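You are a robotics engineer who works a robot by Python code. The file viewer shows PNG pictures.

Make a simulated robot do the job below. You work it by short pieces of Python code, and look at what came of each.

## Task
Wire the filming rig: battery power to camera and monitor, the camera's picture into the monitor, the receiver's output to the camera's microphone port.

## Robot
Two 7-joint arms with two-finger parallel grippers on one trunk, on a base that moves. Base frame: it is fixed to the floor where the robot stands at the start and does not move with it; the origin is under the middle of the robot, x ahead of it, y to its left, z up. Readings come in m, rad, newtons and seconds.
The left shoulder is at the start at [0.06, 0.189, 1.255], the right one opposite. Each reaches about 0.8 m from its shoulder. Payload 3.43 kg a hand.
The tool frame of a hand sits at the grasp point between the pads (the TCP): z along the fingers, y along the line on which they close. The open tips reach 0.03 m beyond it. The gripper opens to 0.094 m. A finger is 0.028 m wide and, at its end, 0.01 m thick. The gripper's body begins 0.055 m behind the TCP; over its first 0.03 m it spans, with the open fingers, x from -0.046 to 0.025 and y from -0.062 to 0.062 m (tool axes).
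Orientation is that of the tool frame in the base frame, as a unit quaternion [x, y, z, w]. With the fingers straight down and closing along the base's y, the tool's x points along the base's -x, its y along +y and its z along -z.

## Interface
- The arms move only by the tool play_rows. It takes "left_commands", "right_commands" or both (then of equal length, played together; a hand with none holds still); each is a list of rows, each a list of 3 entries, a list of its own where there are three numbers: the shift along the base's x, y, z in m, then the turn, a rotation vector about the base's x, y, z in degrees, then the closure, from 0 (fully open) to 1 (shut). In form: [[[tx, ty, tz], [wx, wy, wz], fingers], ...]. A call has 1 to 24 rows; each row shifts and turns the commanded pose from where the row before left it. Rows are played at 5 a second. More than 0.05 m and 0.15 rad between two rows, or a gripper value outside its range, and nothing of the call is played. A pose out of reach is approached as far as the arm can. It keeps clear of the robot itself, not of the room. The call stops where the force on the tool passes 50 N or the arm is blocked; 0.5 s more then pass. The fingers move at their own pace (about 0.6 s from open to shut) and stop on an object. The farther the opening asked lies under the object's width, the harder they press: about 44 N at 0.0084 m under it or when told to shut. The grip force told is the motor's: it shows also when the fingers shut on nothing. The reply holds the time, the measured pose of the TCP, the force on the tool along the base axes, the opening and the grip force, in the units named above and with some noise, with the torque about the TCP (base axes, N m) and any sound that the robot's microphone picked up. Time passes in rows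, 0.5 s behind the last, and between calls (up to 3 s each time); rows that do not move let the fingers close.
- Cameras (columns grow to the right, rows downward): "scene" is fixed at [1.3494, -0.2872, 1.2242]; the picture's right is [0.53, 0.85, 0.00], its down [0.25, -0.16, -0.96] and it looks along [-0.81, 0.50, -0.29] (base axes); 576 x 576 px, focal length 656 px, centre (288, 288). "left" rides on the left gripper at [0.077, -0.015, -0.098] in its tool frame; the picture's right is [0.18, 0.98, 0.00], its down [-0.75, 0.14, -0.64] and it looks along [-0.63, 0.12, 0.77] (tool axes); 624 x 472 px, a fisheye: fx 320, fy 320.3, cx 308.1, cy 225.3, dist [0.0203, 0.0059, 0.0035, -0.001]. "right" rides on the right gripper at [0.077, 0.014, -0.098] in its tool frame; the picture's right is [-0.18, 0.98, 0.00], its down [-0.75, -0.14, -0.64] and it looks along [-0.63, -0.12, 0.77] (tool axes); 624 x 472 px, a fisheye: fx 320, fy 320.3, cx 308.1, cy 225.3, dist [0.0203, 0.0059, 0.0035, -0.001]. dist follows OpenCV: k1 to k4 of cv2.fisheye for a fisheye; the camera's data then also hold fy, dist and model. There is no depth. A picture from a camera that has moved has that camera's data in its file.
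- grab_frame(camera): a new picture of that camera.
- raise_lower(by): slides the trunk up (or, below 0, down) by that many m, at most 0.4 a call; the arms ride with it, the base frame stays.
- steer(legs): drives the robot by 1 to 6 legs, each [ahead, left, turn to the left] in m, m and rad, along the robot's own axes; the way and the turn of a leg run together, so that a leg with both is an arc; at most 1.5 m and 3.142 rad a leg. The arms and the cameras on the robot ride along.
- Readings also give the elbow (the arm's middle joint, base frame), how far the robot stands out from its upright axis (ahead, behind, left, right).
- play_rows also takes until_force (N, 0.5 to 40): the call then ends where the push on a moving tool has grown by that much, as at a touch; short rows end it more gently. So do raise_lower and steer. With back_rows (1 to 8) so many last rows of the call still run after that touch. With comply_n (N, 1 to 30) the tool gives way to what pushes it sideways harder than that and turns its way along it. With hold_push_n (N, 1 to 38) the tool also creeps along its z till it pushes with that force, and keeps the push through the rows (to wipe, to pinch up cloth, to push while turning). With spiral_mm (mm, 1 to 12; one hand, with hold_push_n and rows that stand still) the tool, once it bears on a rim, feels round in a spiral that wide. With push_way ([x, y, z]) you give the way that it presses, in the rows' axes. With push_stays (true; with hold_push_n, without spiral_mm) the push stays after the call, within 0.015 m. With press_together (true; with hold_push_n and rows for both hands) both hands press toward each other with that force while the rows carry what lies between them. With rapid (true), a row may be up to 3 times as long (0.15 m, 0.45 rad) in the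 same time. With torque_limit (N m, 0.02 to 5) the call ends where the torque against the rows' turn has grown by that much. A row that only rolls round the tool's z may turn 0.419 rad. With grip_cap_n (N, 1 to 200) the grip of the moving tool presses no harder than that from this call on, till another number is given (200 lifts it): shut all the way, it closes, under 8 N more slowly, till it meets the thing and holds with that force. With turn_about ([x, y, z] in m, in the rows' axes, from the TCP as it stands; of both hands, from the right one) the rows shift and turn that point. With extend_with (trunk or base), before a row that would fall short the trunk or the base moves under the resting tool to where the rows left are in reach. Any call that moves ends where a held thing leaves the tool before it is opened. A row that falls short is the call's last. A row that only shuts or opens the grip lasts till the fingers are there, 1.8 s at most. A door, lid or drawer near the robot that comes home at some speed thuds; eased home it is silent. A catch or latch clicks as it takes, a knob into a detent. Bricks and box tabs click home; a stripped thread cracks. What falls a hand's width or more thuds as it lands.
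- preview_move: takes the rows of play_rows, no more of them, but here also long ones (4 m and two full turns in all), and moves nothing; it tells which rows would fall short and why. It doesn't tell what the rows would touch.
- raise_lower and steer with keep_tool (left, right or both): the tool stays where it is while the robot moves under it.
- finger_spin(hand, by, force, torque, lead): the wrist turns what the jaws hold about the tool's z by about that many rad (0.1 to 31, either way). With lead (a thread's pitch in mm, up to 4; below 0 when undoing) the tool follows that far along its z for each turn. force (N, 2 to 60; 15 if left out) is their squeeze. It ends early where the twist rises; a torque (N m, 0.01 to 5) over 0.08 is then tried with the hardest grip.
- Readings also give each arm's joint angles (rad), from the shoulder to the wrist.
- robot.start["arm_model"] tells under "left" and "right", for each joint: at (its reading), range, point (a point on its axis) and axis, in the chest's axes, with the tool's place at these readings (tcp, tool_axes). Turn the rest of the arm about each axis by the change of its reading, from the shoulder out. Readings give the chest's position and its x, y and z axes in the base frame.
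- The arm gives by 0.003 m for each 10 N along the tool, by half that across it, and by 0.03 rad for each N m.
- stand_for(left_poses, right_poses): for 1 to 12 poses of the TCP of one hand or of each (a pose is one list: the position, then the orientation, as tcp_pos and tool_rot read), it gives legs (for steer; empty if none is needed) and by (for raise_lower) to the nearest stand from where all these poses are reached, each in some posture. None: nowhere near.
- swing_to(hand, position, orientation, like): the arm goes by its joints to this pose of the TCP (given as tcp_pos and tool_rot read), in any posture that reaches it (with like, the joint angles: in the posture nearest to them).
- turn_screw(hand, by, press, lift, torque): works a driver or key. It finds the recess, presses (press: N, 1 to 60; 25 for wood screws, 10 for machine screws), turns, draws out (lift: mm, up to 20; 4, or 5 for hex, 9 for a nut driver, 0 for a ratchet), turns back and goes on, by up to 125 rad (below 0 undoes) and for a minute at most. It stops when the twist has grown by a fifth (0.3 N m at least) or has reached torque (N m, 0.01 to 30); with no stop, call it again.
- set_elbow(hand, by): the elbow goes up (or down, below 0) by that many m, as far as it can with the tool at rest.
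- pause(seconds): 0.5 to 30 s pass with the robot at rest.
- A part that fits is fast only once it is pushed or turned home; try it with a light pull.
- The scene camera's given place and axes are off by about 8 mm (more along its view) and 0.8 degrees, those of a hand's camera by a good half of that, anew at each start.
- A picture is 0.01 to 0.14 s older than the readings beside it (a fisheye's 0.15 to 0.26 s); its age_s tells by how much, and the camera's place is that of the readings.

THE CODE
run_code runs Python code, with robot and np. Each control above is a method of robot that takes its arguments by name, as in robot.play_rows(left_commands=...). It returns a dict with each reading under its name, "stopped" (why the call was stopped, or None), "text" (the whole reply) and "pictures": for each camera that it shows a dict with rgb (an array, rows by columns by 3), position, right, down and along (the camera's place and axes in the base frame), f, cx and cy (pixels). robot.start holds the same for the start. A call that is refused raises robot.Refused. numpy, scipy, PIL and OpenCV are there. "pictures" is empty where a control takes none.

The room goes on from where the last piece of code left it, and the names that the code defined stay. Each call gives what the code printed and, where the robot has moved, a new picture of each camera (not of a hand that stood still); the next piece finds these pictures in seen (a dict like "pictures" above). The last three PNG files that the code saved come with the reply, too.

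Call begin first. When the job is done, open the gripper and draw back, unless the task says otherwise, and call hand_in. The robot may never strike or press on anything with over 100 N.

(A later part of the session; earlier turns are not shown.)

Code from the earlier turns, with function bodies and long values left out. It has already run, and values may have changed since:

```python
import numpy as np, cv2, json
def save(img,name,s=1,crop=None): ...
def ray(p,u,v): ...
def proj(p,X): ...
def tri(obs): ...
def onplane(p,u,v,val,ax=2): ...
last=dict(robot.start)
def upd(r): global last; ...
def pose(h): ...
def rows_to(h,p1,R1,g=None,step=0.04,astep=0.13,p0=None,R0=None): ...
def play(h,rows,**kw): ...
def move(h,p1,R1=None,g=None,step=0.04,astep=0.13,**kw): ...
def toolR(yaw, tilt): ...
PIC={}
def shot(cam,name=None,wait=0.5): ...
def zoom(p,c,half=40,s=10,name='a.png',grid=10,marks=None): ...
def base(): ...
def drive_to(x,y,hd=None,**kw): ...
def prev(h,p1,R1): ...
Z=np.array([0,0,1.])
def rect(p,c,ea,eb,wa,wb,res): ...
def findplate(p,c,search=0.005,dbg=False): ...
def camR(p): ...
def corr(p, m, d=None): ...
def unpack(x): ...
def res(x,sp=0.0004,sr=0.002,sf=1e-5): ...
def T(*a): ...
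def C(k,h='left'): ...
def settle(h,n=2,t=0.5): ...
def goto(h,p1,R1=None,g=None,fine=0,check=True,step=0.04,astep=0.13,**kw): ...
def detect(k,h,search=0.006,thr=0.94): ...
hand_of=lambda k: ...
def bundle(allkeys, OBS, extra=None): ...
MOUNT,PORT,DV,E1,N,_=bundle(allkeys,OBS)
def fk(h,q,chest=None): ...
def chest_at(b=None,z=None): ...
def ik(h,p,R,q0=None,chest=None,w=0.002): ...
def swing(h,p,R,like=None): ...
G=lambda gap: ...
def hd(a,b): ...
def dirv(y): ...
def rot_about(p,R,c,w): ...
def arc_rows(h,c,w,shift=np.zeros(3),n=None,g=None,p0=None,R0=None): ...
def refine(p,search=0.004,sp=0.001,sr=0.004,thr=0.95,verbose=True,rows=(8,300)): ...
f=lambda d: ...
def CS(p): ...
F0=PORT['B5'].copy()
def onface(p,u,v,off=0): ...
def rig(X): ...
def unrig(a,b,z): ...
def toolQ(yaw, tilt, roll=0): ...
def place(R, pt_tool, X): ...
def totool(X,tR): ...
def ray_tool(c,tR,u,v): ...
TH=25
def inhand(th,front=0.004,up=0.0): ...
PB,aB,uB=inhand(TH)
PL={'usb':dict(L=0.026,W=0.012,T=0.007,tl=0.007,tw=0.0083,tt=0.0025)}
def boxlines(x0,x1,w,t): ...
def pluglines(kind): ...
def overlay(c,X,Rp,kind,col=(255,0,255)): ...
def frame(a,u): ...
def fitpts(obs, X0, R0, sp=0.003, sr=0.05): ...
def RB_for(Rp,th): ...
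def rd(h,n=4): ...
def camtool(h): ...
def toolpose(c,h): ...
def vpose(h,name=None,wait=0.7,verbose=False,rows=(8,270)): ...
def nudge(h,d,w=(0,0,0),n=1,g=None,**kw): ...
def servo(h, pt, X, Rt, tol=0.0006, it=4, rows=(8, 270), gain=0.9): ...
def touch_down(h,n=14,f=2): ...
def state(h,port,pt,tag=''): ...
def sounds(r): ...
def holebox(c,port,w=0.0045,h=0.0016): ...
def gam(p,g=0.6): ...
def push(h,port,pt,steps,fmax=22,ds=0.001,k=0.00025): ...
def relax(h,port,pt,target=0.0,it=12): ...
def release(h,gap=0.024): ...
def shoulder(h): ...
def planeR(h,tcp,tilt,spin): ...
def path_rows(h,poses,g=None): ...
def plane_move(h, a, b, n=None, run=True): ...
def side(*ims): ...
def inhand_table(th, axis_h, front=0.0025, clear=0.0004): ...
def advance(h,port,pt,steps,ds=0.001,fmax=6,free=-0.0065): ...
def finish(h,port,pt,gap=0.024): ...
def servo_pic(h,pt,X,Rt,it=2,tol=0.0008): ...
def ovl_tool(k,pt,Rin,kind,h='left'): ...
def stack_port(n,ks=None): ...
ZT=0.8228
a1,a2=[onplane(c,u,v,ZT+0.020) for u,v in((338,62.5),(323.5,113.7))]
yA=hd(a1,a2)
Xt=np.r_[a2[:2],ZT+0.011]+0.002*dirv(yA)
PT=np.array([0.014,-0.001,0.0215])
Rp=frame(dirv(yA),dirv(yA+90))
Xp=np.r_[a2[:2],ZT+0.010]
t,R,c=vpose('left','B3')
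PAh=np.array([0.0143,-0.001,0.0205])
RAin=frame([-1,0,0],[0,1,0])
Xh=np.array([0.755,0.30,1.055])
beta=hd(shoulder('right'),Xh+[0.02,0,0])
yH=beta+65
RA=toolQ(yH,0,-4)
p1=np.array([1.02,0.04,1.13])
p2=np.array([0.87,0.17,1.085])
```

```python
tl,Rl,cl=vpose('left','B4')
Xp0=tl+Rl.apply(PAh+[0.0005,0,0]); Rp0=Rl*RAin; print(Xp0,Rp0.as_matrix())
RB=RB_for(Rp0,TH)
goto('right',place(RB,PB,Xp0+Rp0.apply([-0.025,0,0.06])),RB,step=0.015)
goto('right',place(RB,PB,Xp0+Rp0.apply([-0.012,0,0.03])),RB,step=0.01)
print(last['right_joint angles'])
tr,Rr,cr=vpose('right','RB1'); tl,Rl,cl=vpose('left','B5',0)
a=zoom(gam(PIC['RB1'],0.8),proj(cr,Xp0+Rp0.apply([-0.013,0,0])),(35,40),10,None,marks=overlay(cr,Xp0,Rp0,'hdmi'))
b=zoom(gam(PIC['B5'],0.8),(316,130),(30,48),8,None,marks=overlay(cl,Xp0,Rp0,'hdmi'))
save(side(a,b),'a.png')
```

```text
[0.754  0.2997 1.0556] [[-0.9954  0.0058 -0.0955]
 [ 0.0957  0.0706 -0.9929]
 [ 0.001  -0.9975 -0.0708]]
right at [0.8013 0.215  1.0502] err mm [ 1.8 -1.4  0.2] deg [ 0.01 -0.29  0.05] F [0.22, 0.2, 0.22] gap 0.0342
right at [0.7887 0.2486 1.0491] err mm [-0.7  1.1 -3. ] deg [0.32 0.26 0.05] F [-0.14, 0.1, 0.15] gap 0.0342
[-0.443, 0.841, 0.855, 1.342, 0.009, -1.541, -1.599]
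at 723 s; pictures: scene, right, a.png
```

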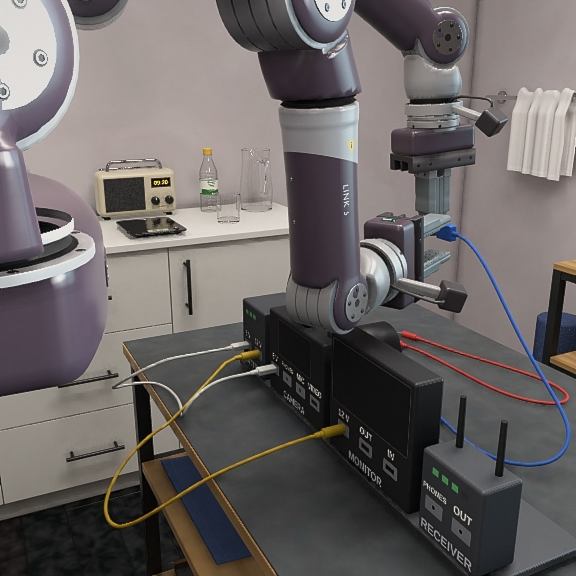

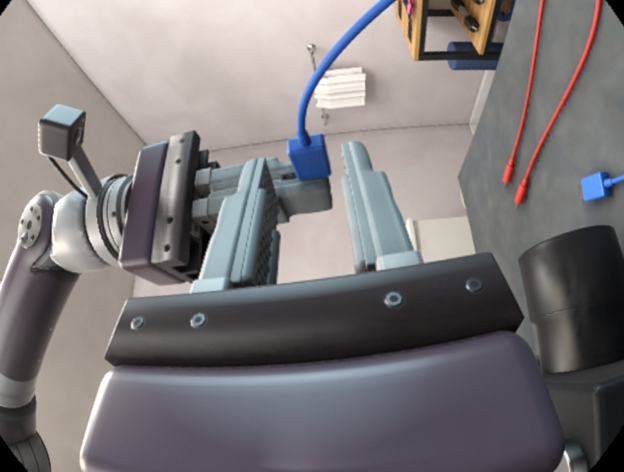

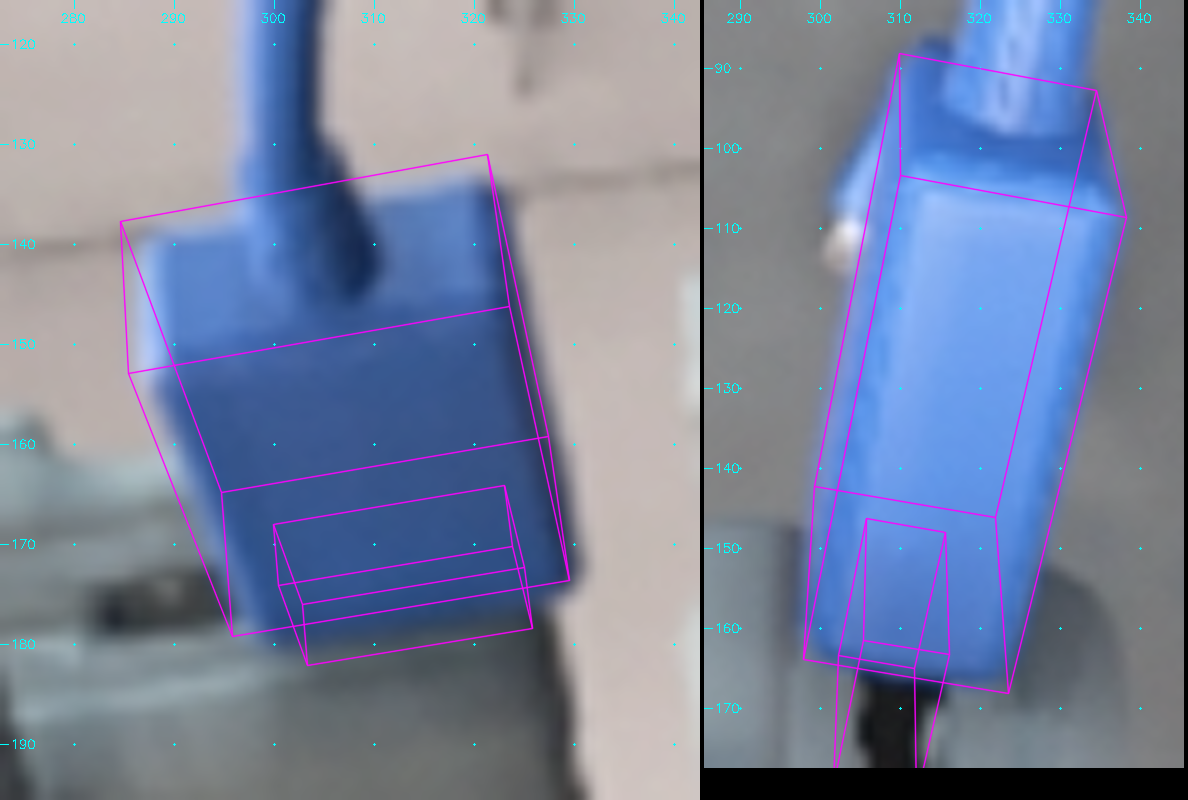

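```python
Xp=Xp0+Rp0.apply([0,0.0009,0.0008]); Rp=Rp0
servo('right',PB,Xp+Rp.apply([-0.005,0,0.012]),RB,tol=0.001,it=1)
t,R,c=servo('right',PB,Xp+Rp.apply([-0.0005,0,0]),RB,tol=0.0009,it=3)
print('plug in right tool',R.inv().apply(Xp-t),PB,last['left_mean force'],last['right_mean force'])
tr,Rr,cr=vpose('right','RB2',0); tl,Rl,cl=vpose('left','B6',0)
a=zoom(gam(PIC['RB2'],0.7),(308,185),(45,45),8,None,marks=overlay(cr,Xp,Rp,'hdmi'))
b=zoom(gam(PIC['B6'],0.8),(316,130),(40,55),6,None,marks=overlay(cl,Xp,Rp,'hdmi'))
save(side(a,b),'a.png')
```

```text
servo err mm [-5.39 16.27  1.26] deg [-0.36 -0.36 -0.1 ] NO PORTS
 servo err mm [-1.73  0.9  -0.49] deg [ 0.02  0.15 -0.08] NO PORTS
 servo err mm [-5.06 13.25  0.36] deg [ 0.02  0.15 -0.08] NO PORTS
 servo err mm [-1.26  1.01  0.27] deg [-0.03  0.22 -0.06] NO PORTS
 servo err mm [ 0.9  -0.36  0.17] deg [0.02 0.15 0.01] NO PORTS
 servo err mm [-0.17  1.   -0.24] deg [-0.05  0.15 -0.14] NO PORTS
plug in right tool [-0.0179  0.0003  0.0301] [-0.0176  0.      0.0289] [-0.19, 0.05, -0.07] [-0.16, 0.03, -0.28]
at 730 s; pictures: scene, right, a.png
```

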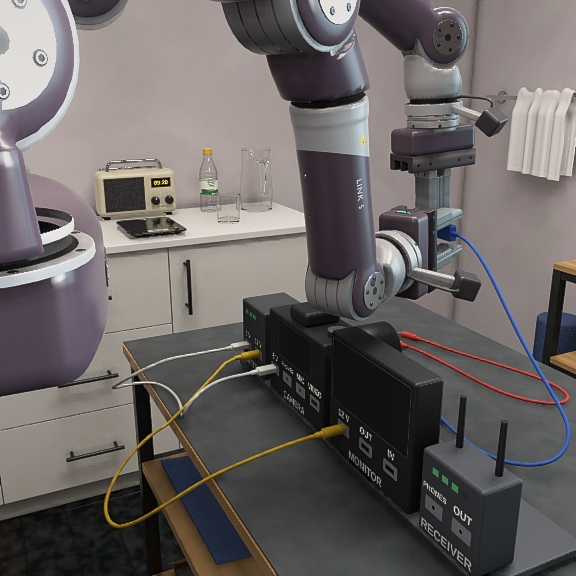

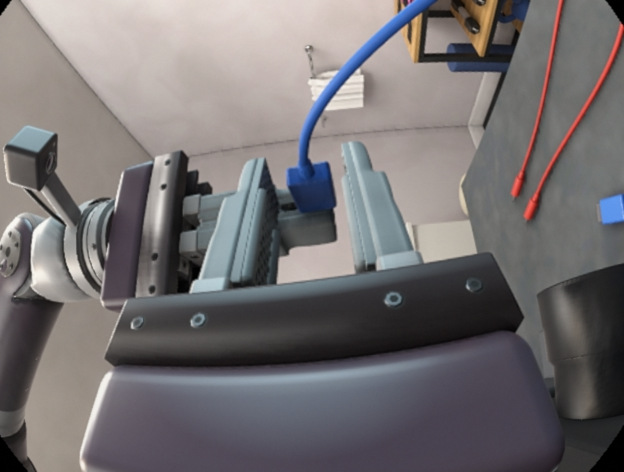

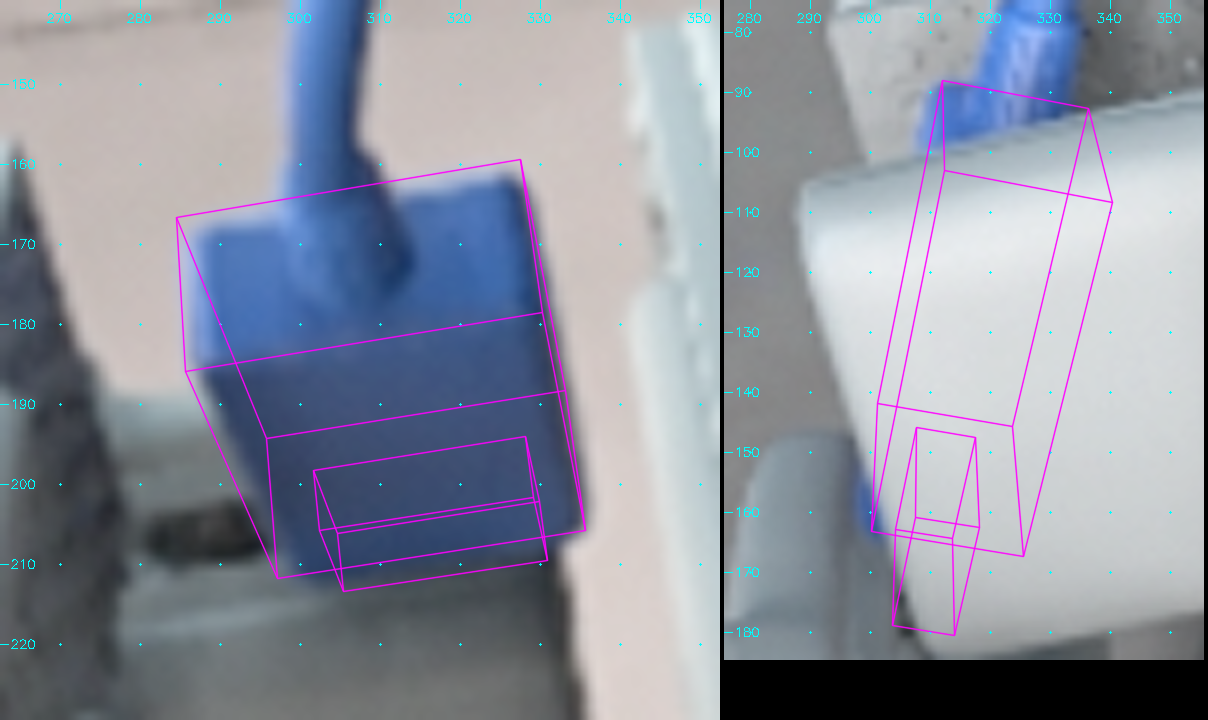

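```python
play('right',[[[0,0,0],[0,0,0],G(0.024)]]*2+[[[0,0,0],[0,0,0],1.0]]*3); settle('right',1)
print(last['right_finger_gap'],last['right_grip_force'],last['left_mean force'],last['right_mean force'],last['left_finger_gap'])
assert 0.017<last['right_finger_gap']<0.022
play('left',[[[0,0,0],[0,0,0],G(0.018)]]*3)
nudge('left',0.05*dirv(yH),n=5)
tr,Rr,cr=vpose('right','RB3'); tl,Rl,cl=vpose('left','B7',0)
PH=PB+0.001*aB; Xq=tr+Rr.apply(PH); Rq=Rr*frame(aB,uB)
a=zoom(gam(PIC['RB3'],0.7),(310,188),(38,40),9,None,marks=overlay(cr,Xq,Rq,'hdmi'))
b=zoom(gam(PIC['B7'],0.8),proj(cl,Xq),(32,40),9,None,marks=overlay(cl,Xq,Rq,'hdmi'))
save(side(a,b),'a.png')
```

```text
0.0187 43.3 [0.43, -0.45, 1.97] [-0.11, 0.49, 0.0] 0.0035
at 736 s; pictures: scene, right, left, a.png
```

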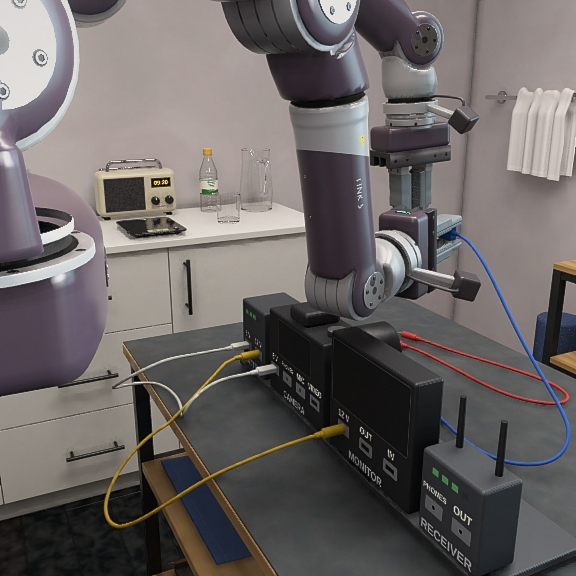

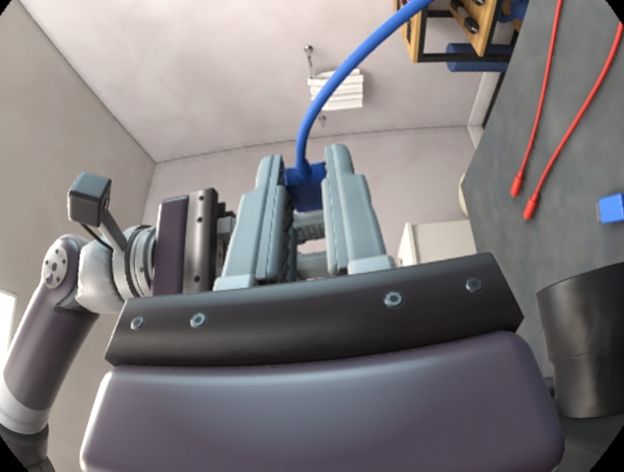

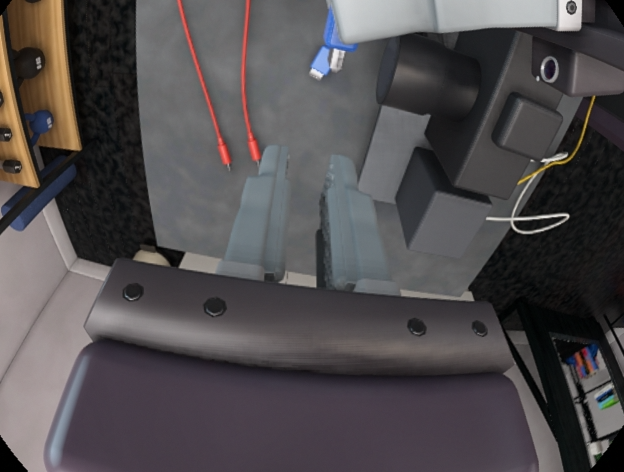

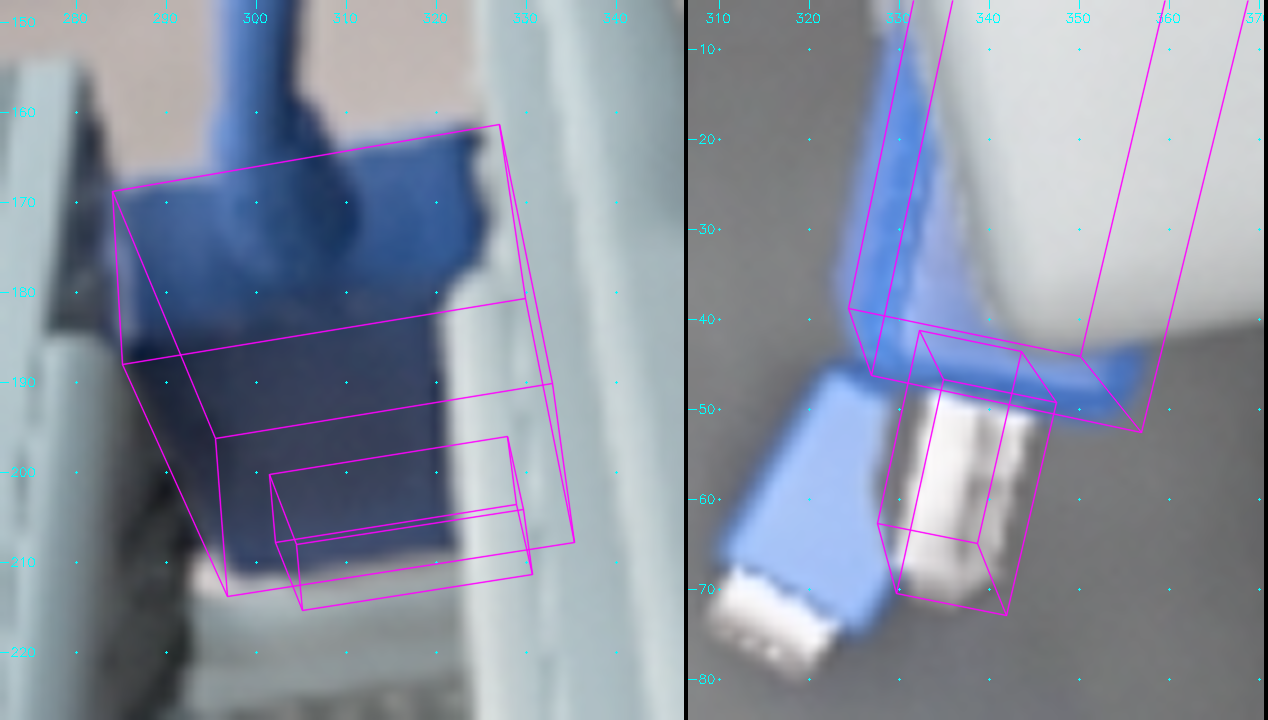

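```python
PH=PB+0.001*aB-0.0006*uB+[0,-0.0003,0]; RHin=frame(aB,uB)
t,R=settle('right',1)
pa=t; pb=np.array([0.99,0.27,1.06])
plane_move('right',(pa,88,-90),(pb,88,-90),n=16)
goto('left',place(toolQ(170,0,-8),[0,0,0],[0.73,0.32,0.97]),toolQ(170,0,-8),g=G(0.045))
t,R,c=vpose('left','B8'); zoom(gam(PIC['B8'],0.8),(340,90),(70,75),6,'a.png')
```

```text
17 every row is in reach
right [0.9883 0.2702 1.059 ] [-0.063, 0.707, 0.876, 1.459, -0.003, -1.433, -1.569]
left at [0.7287 0.3187 0.9693] err mm [-1.3 -1.3 -0.7] deg [-0.18 -0.09 -0.01] F [-0.39, -0.23, 0.05] gap 0.0451
at 744 s; pictures: scene, right, left, a.png
```

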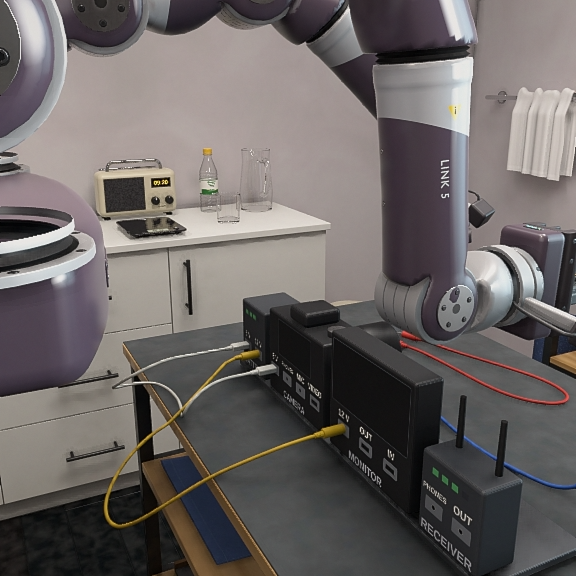

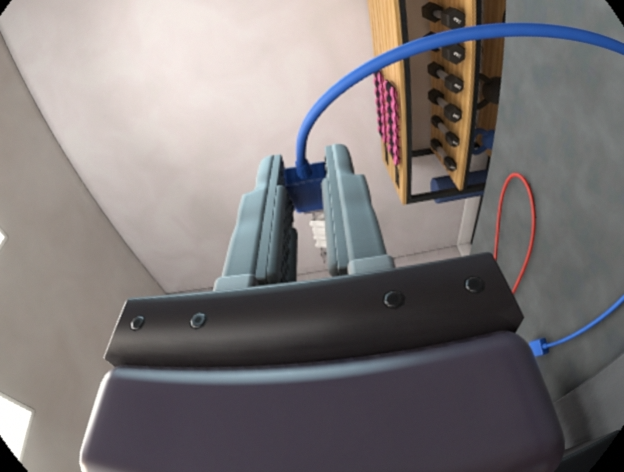

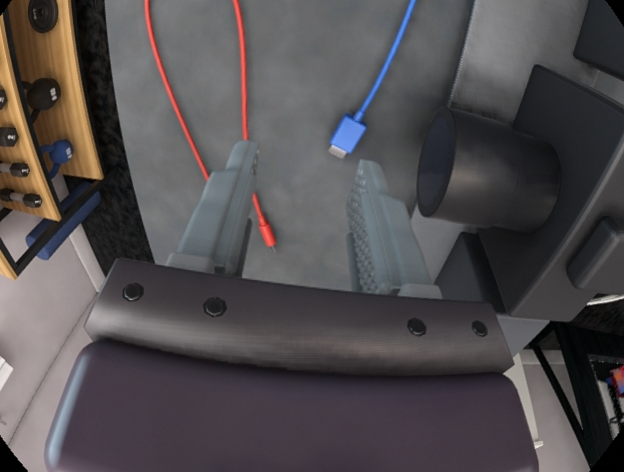

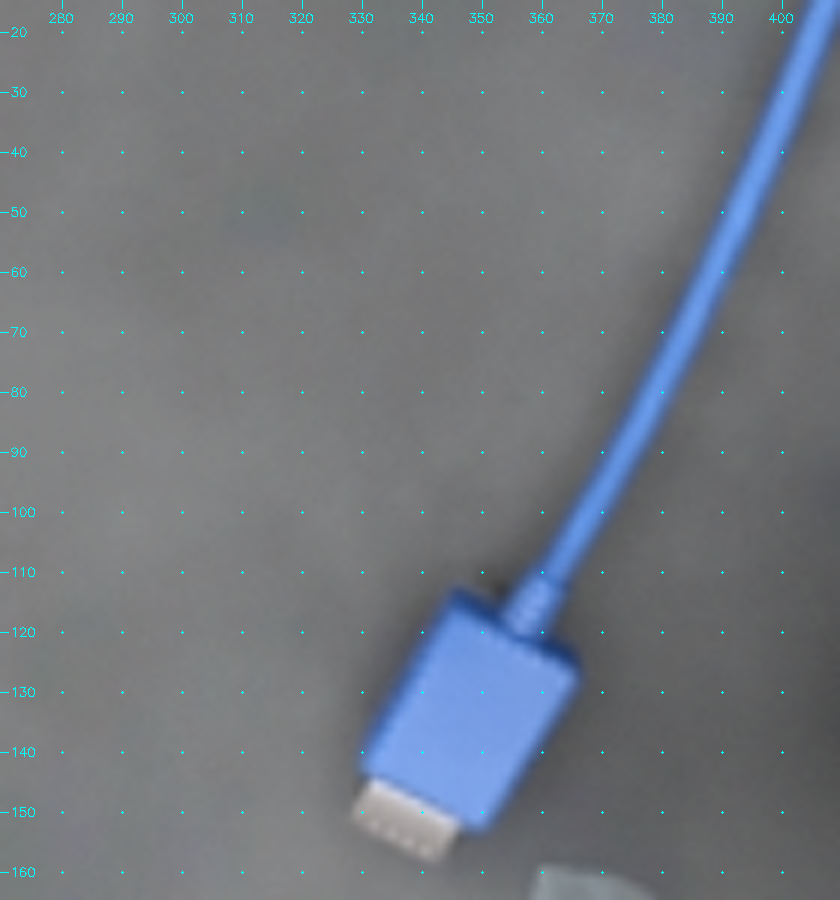

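```python
zt=ZT+0.0105
cs_=[onplane(c,u,v,zt) for u,v in((330.5,143.3),(350.5,153.8),(367,126.5),(345.5,115.3))]
print(cs_,[round(float(np.linalg.norm(cs_[i]-cs_[(i+1)%4])),4) for i in range(4)])
fY=(cs_[0]+cs_[1])/2; rY=(cs_[2]+cs_[3])/2; yY=hd(rY,fY); print(fY,yY,rig(fY))
def boxpts(x0,x1,y0,y1,z0,z1,n=5):
    g=np.array(np.meshgrid(np.linspace(x0,x1,n),np.linspace(y0,y1,n+2),np.linspace(z0,z1,n))).reshape(3,-1).T; return g
def handpts(h,gap):
    s=-1 if h=='left' else 1; g=gap/2
    P_={'finger':np.vstack([boxpts(-.014,.014,g,g+.011,0.006,.027,3),boxpts(-.014,.014,-g-.011,-g,0.006,.027,3),boxpts(-.015,.015,g,g+.016,-.056,0.006,4),boxpts(-.015,.015,-g-.016,-g,-.056,0.006,4)]),
        'body':boxpts(-.025,.025,-.048,.048,-.11,-.055),'box':boxpts(-.046,-.025,-.017,.017,-.115,-.068,3),
        'cam':np.array([0.077,s*0.015,-0.098])+boxpts(-.014,.03,-.018,.018,-.034,.012,3)}
    th=np.linspace(0,2*np.pi,12,endpoint=False)
    P_['wrist']=np.vstack([np.c_[0.045*np.cos(th),0.045*np.sin(th),np.full(12,z)] for z in(-.12,-.15,-.18,-.21,-.24)])
    return P_
OB={'battery':(-0.021,0.056,0,0.068,0.82,0.934),'camera':(0.071,0.228,0,0.07,0.82,0.951),'hump':(0.12,0.18,0.005,0.065,0.95,0.97),'knob':(0.195,0.22,0.02,0.05,0.95,0.96),
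    'monitor':(0.24,0.395,0,0.04,0.82,0.976),'receiver':(0.408,0.49,0,0.05,0.82,0.919),'antennas':(0.42,0.48,0.015,0.04,0.9,0.975),'plate':(-0.032,0.50,-0.004,0.125,0.82,0.833)}
def clearance(h,t,R,gap):
    out=[]
    for part,Pp in handpts(h,gap).items():
        W=t+R.apply(Pp); Q=np.c_[(W-F0)@E1,(W-F0)@N,W[:,2]]
        for nm,b in OB.items():
            d=np.maximum(np.array(b[0::2])-Q,Q-np.array(b[1::2])); sd=np.linalg.norm(np.maximum(d,0),axis=1)+np.minimum(d.max(1),0)
            out.append((round(float(sd.min()),4),part,nm))
        d=np.c_[np.hypot(Q[:,0]-0.1475,Q[:,2]-0.89)-0.036,np.maximum(0.07-Q[:,1],Q[:,1]-0.147)]
        out.append((round(float((np.linalg.norm(np.maximum(d,0),axis=1)+np.minimum(d.max(1),0)).min()),4),part,'lens'))
    return sorted(out)[:3]
XY=np.r_[fY[:2],ZT+0.00525]
PYh,aY,uY=inhand_table(20,0.00525,0.004); PYh=PYh+[0,-0.001,0]
RY=RB_for(frame(dirv(yY),Z),20); tp=place(RY,PYh,XY)
print(clearance('left',tp,RY,0.032))
for dx in(0,0.06,0.12,0.18):
    for zc_ in(1.2,1.25):
        b=base()+[dx*E1[0],dx*E1[1],0]; print(dx,zc_,ik('left',tp,RY,[0,1.3,0.1,0.8,-0.5,0.7,1.8],chest_at(b,zc_)))
```

```text
[array([0.6986, 0.318 , 0.8333]), array([0.6907, 0.3011, 0.8333]), array([0.7159, 0.2901, 0.8333]), array([0.7237, 0.3074, 0.8333])] [0.0186, 0.0276, 0.019, 0.0272]
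[0.6946 0.3096 0.8333] 156.74729270057142 [0.1162 0.1978 0.8333]
[(-0.0162, 'body', 'lens'), (0.0007, 'finger', 'lens'), (0.0255, 'box', 'lens')]
0 1.2 (array([-0.2665,  1.3699,  0.1328,  0.835 , -0.4724,  0.8457,  1.8482]), 6.608540032629916e-06)
0 1.25 (array([-0.2666,  1.5618,  0.0782,  0.6885, -0.4687,  0.8539,  1.8427]), 2.611868124815542e-05)
0.06 1.2 (array([-0.1557,  1.3015,  0.1828,  0.9172, -0.5149,  0.753 ,  1.7952]), 4.042311645610823e-06)
0.06 1.25 (array([-0.1558,  1.4761,  0.1458,  0.7835, -0.517 ,  0.7495,  1.7982]), 7.890594259463441e-06)
0.12 1.2 (array([-0.0406,  1.2712,  0.2063,  0.9521, -0.5421,  0.6903,  1.7168]), 8.405968261256828e-06)
0.12 1.25 (array([-0.0407,  1.4404,  0.1756,  0.822 , -0.5474,  0.6831,  1.7237]), 1.8698018513342067e-06)
0.18 1.2 (array([ 0.0756,  1.273 ,  0.2077,  0.9452, -0.5457,  0.654 ,  1.6091]), 9.423682278856224e-06)
0.18 1.25 (array([ 0.0755,  1.443 ,  0.176 ,  0.8148, -0.5511,  0.6472,  1.616 ]), 1.9784323535945603e-06)
at 744 s; pictures: none, as the robot has not moved
```

```python
r=upd(robot.steer(legs=[[0,-0.09,0]],keep_tool='both')); print(r['stopped'],base(),rig(np.r_[base()[:2],0]),pose('right')[0])
cY=(fY+rY)/2; yG=175.0
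XY=np.r_[cY[:2],ZT+0.00525]+0.0135*dirv(yG)+0.010*N
RY=RB_for(frame(dirv(yG),Z),20); tp=place(RY,PYh,XY)
print(clearance('left',tp,RY,0.048),clearance('left',tp+[0,0,0.03],RY,0.048),ik('left',tp,RY,last['left_joint angles']))
goto('left',tp+[0,0,0.085],RY,g=G(0.048))
t,R,c=servo('left',PYh,XY+[0,0,0.06],RY,tol=0.001,it=1)
print(last['left_joint angles'])
t,R,c=vpose('left','B9',0)
th=np.linspace(0,2*np.pi,40); lens=np.array([unrig(0.1475+0.035*np.cos(a),0.146,0.89+0.035*np.sin(a)) for a in th])
zoom(gam(PIC['B9'],0.7),(420,150),(150,110),4,'a.png',grid=20,marks=overlay(c,np.r_[fY[:2],ZT+0.00525],frame(dirv(yY),Z),'hdmi')+[(proj(c,lens),(0,255,0))])
```

```text
None [ 0.869  -0.3103  1.476 ] [ 0.3437 -0.4046  0.    ] [0.9906 0.2702 1.0594]
[(0.0074, 'body', 'lens'), (0.0154, 'finger', 'lens'), (0.0385, 'box', 'lens')] [(0.0134, 'body', 'lens'), (0.0154, 'finger', 'lens'), (0.0471, 'finger', 'plate')] (array([-0.0951,  1.7287, -0.1956,  0.7467, -0.4323,  0.9399,  1.9459]), 0.0011281994229468471)
left at [0.7213 0.3104 0.9381] err mm [ 0.4 -1.6 -0.4] deg [ 0.15  0.16 -0.14] F [0.15, -0.2, 0.14] gap 0.0482
 servo err mm [  1.2    2.03 -26.24] deg [-0.02 -0.27  0.17] NO PORTS
 servo err mm [ 0.13 -0.14 -1.12] deg [-0.06 -0.35  0.08] NO PORTS
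[-0.101, 1.461, -0.056, 0.883, -0.442, 0.939, 1.958]
at 751 s; pictures: scene, left, a.png
```

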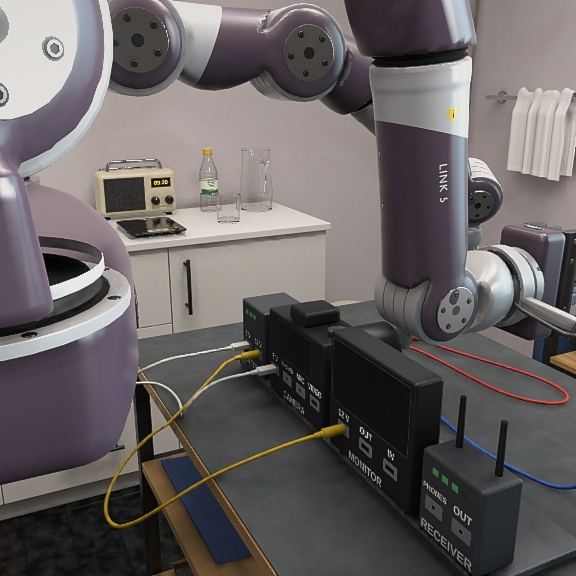

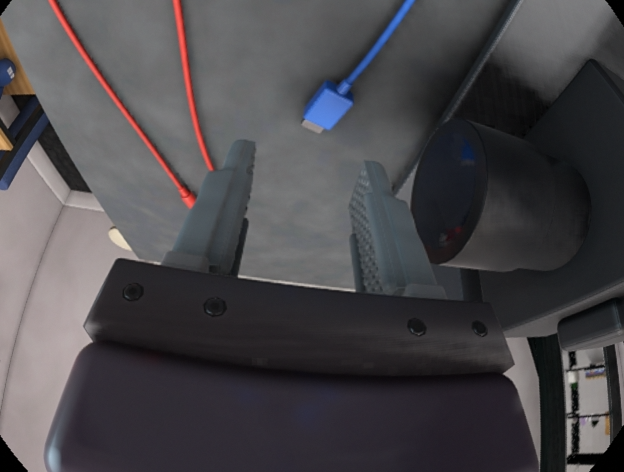

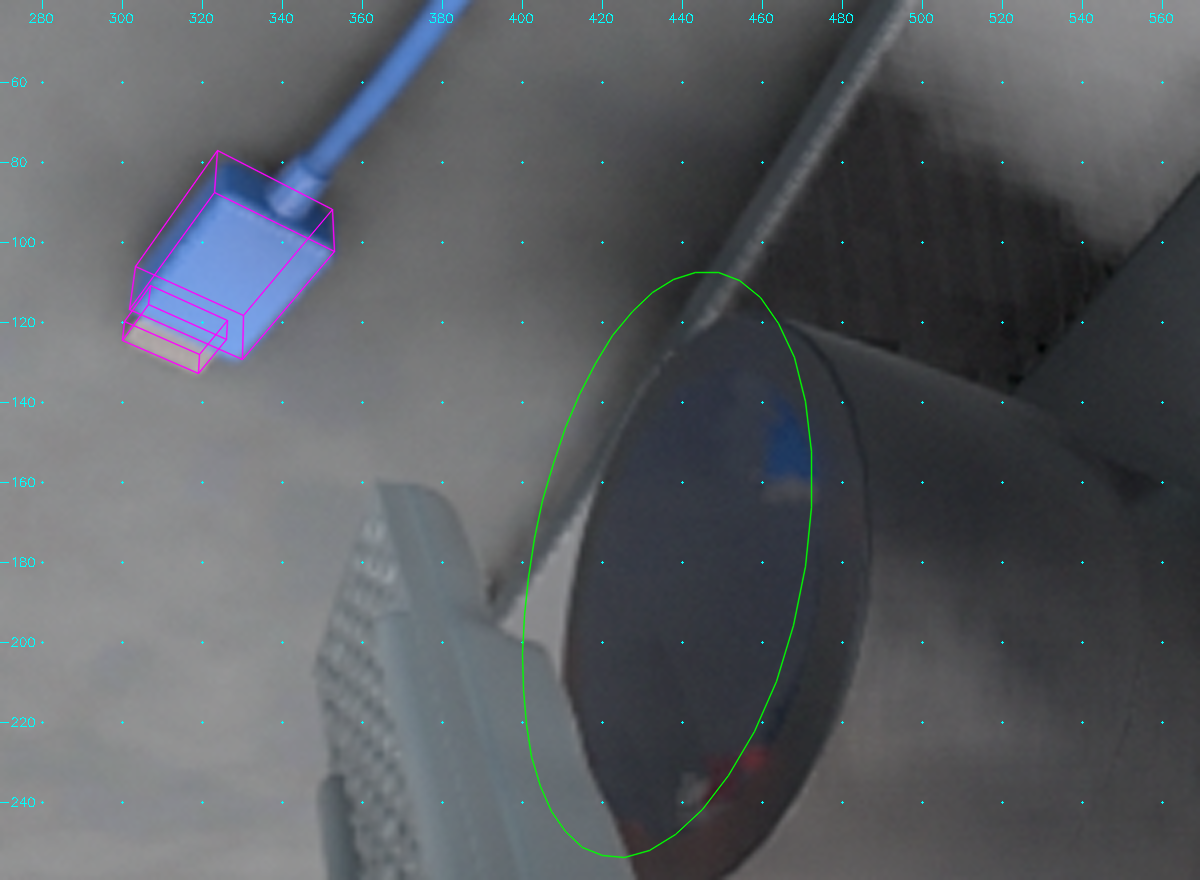

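```python
r=upd(robot.raise_lower(by=-0.035,keep_tool='both')); print(r['stopped'],last['chest position'],pose('right')[0])
yG=173.0
XY=np.r_[cY[:2],ZT+0.00525]+0.0135*dirv(yG)+0.007*N
RY=RB_for(frame(dirv(yG),Z),20)
goto('left',place(RY,PYh,XY+[0,0,0.02]),RY,step=0.008,g=G(0.046),until_force=6)
t,R,c=servo('left',PYh,XY+[0,0,0.006],RY,tol=0.001,it=2)
print(last['left_joint angles'],last['left_mean force'])
t,R,c=vpose('left','B10',0)
zoom(gam(PIC['B10'],0.7),(318,165),(70,55),7,'a.png',marks=overlay(c,np.r_[fY[:2],ZT+0.00525],frame(dirv(yY),Z),'hdmi'))
```

```text
None [0.8678, -0.307, 1.2276] [0.9896 0.2701 1.0589]
left at [0.7226 0.3095 0.8745] err mm [2.  0.9 1. ] deg [ 0.22 -0.05  0.32] F [-0.29, -0.19, -0.12] gap 0.046
 servo err mm [  0.41  -0.15 -15.99] deg [-0.12 -0.03 -0.37] NO PORTS
 servo err mm [-2.3   0.25  0.7 ] deg [-0.06 -0.04  0.14] NO PORTS
 servo err mm [-0.07 -0.52 -0.25] deg [0.   0.07 0.17] NO PORTS
[-0.098, 1.491, 0.033, 0.794, -0.452, 0.899, 1.939] [0.15, -0.09, 0.14]
at 759 s; pictures: scene, left, a.png
```

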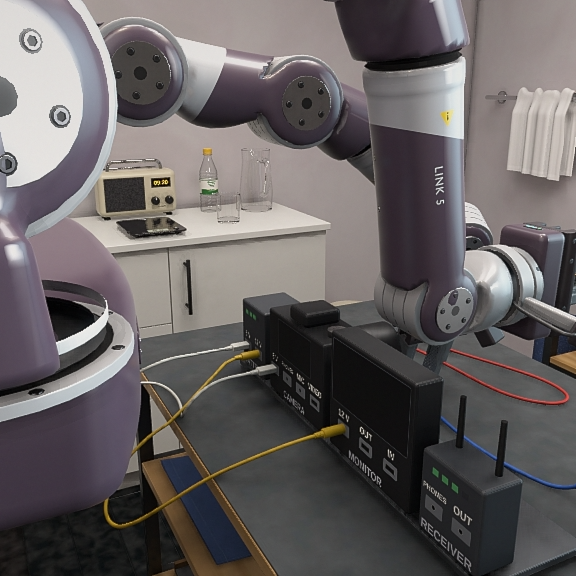

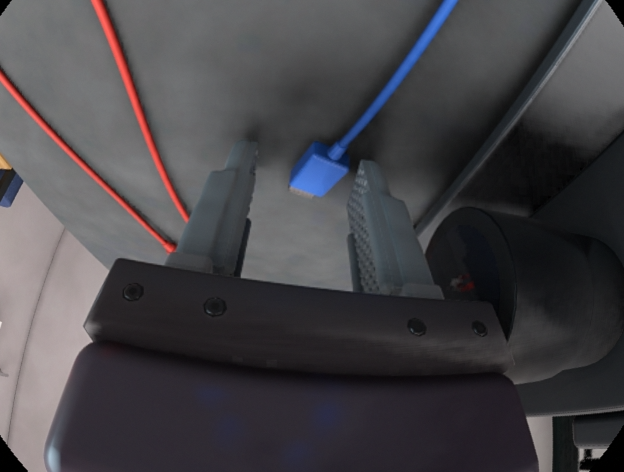

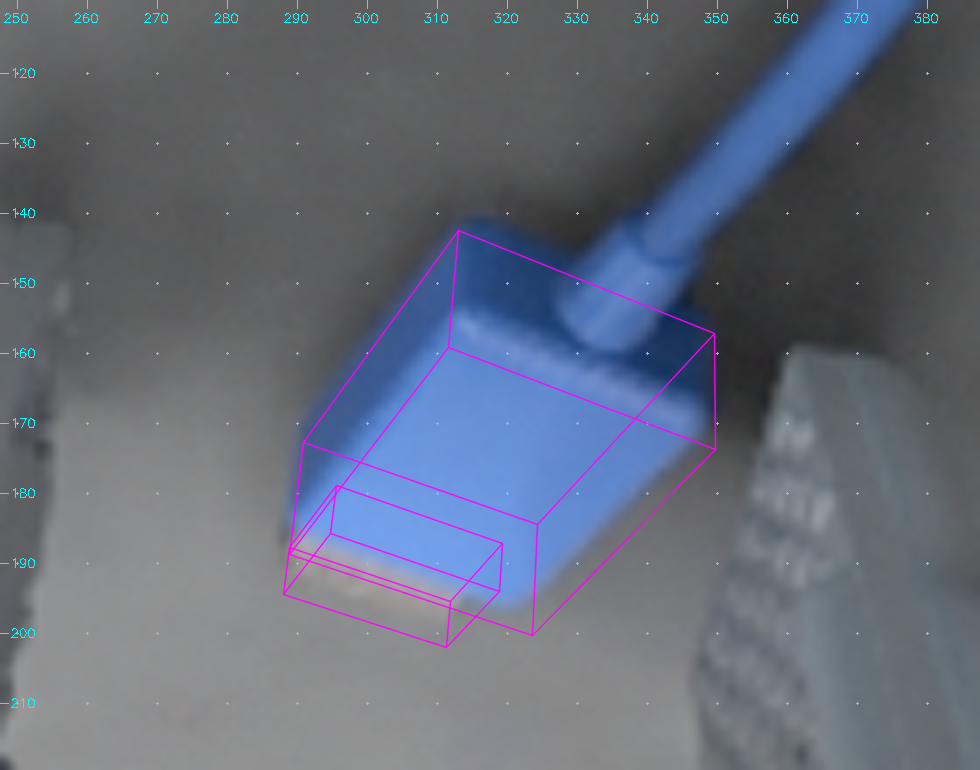

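```python
nudge('left',-0.002*dirv(yG))
t,R,c=touch_down('left')
play('left',[[[0,0,0.0004],[0,0,0],G(g)] for g in(0.040,)]+[[[0,0,0],[0,0,0],G(g)] for g in(0.035,0.030,0.026,0.022,0.022)])
play('left',[[[0,0,0],[0,0,0],G(0.0185)]]*2); print(last['left_finger_gap'],last['left_grip_force'])
t,R,c=vpose('left','B11'); print(t,last['left_mean force'])
RYin=R.inv()*frame(np.r_[R.apply(aY)[:2],0],Z)
# plug on the table, as planned in the hand
P0=PYh+RYin.apply([0,0,ZT+0.005-(t+R.apply(PYh))[2]]); print(P0,PYh)
zoom(gam(PIC['B11'],0.7),(305,180),(45,45),10,'a.png',marks=overlay(c,t+R.apply(P0),R*RYin,'hdmi'))
```

```text
STOPPED: stopped in row 14 (left hand): the force on the tool changed by as much as was asked; the commanded pose now lies on the row's line, as far along as the tool got
down at [0.7211 0.3088 0.8535] [-0.8, 0.06, 0.93]
0.0194 6.7
[0.7212 0.3091 0.8544] [-0.07, 0.17, 0.11]
[-0.0158 -0.001   0.034 ] [-0.0161 -0.001   0.033 ]
at 766 s; pictures: scene, left, a.png
```

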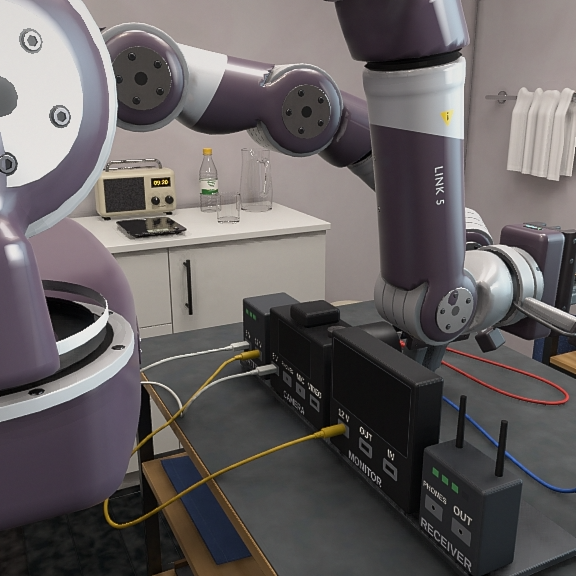

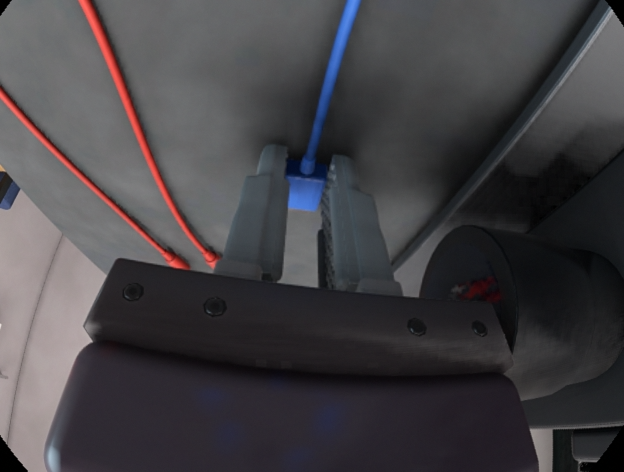

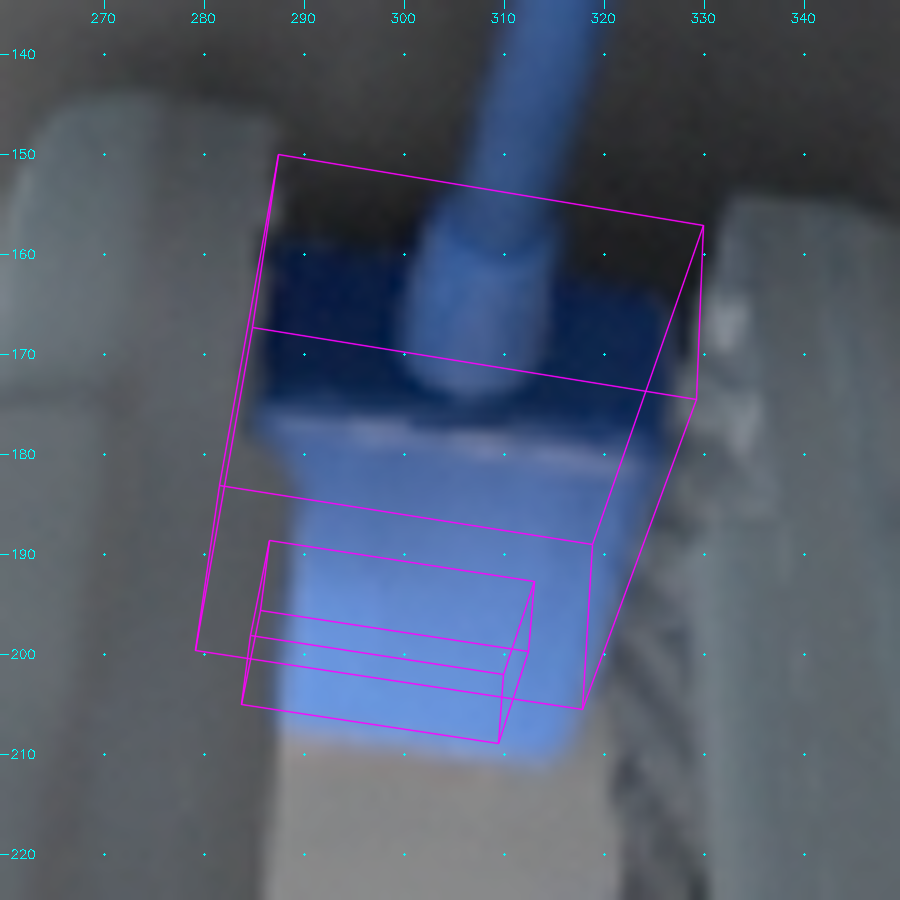

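```python
play('left',[[[0,0,0],[0,0,0],G(0.0235)]]*2)
t1,R1,c=vpose('left','B12')
nudge('left',0.0045*dirv(yG)+[0,0,0.001],n=2)
t,R,c=touch_down('left',n=6)
play('left',[[[0,0,0.0003],[0,0,0],G(0.0185)]]+[[[0,0,0],[0,0,0],G(0.0185)]]*2); print(last['left_finger_gap'],last['left_grip_force'])
play('left',[[[0,0,0],[0,0,0],1.0]]*3); print(last['left_finger_gap'],last['left_grip_force'])
t,R,c=vpose('left','B13'); print(t,last['left_mean force'])
RYin=R.inv()*frame(np.r_[R.apply(aY)[:2],0],Z)
P0=PYh+RYin.apply([0,0,ZT+0.005-(t+R.apply(PYh))[2]]); print(P0,PYh)
save(side(zoom(gam(PIC['B12'],0.7),(305,183),(32,40),10,None,marks=ovl_tool('B12',P0,RYin,'hdmi')),zoom(gam(PIC['B13'],0.7),(305,183),(32,40),10,None,marks=ovl_tool('B13',P0,RYin,'hdmi'))),'a.png')
```

```text
STOPPED: stopped in row 5 (left hand): the force on the tool changed by as much as was asked; the commanded pose now lies on the row's line, as far along as the tool got
down at [0.7179 0.3096 0.8533] [-0.95, 0.0, 1.13]
0.0196 4.6
0.0187 44.3
[0.7183 0.3093 0.8537] [-0.35, 0.3, -0.15]
[-0.016  -0.001   0.0333] [-0.0161 -0.001   0.033 ]
at 773 s; pictures: scene, left, a.png
```

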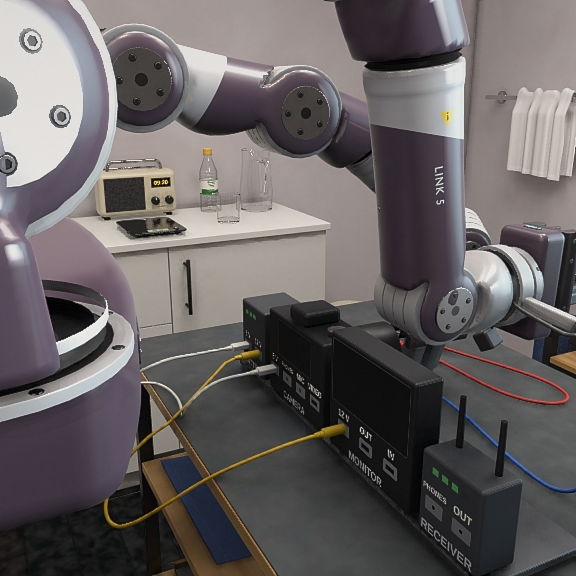

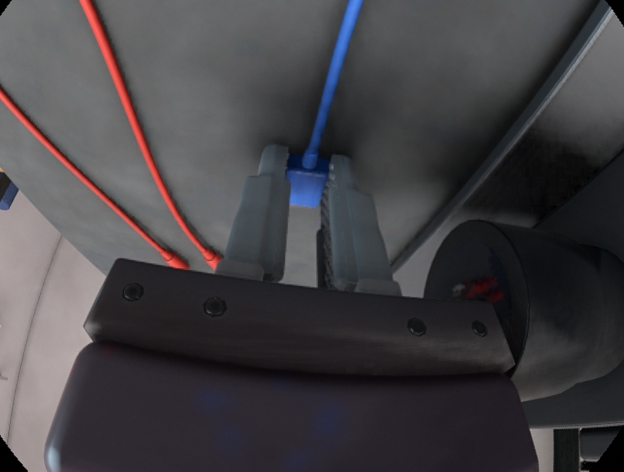

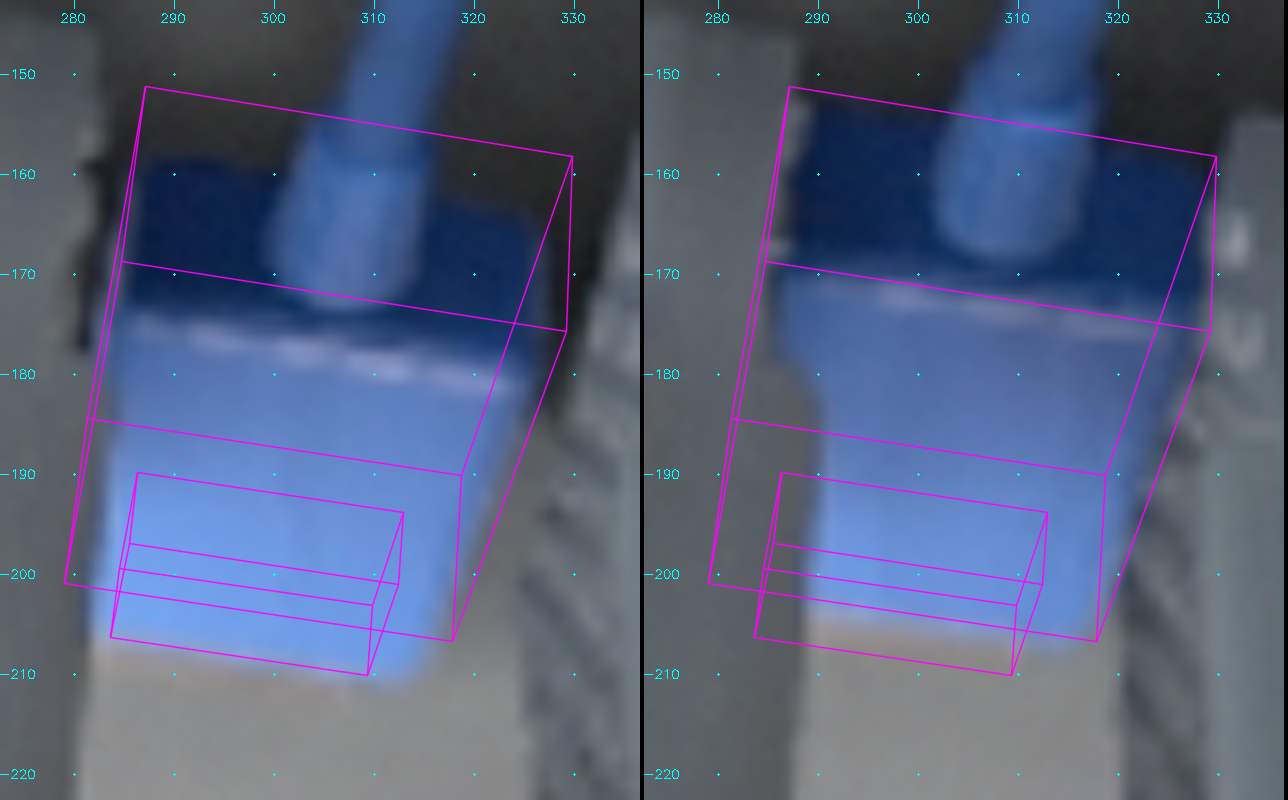

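```python
PY3=P0+RYin.apply([0.001,0.0002,0]); RY3=RYin
nudge('left',[0,0.004,0.02],n=4)
goto('left',pose('left')[0]+[0,-0.005,0.075],toolQ(165,22),step=0.012)
r=upd(robot.raise_lower(by=0.18)); print(r['stopped'],last['chest position'],pose('left')[0],pose('right')[0])
print(last['left_joint angles'],last['right_joint angles'])
s=shot('scene',None,1.0)
```

```text
left at [0.7165 0.3097 0.9487] err mm [-2.6  1.2 -0.1] deg [ 0.15 -0.17  0.22] F [0.04, -0.05, -0.26] gap 0.0187
None [0.8668, -0.3062, 1.4049] [0.7173 0.3113 1.1267] [0.9886 0.2709 1.2395]
[-0.105, 1.183, 0.091, 1.054, -0.522, 0.853, 1.866] [-0.328, 0.641, 0.873, 1.44, 0.269, -1.351, -1.62]
at 781 s; pictures: scene, right, left
```

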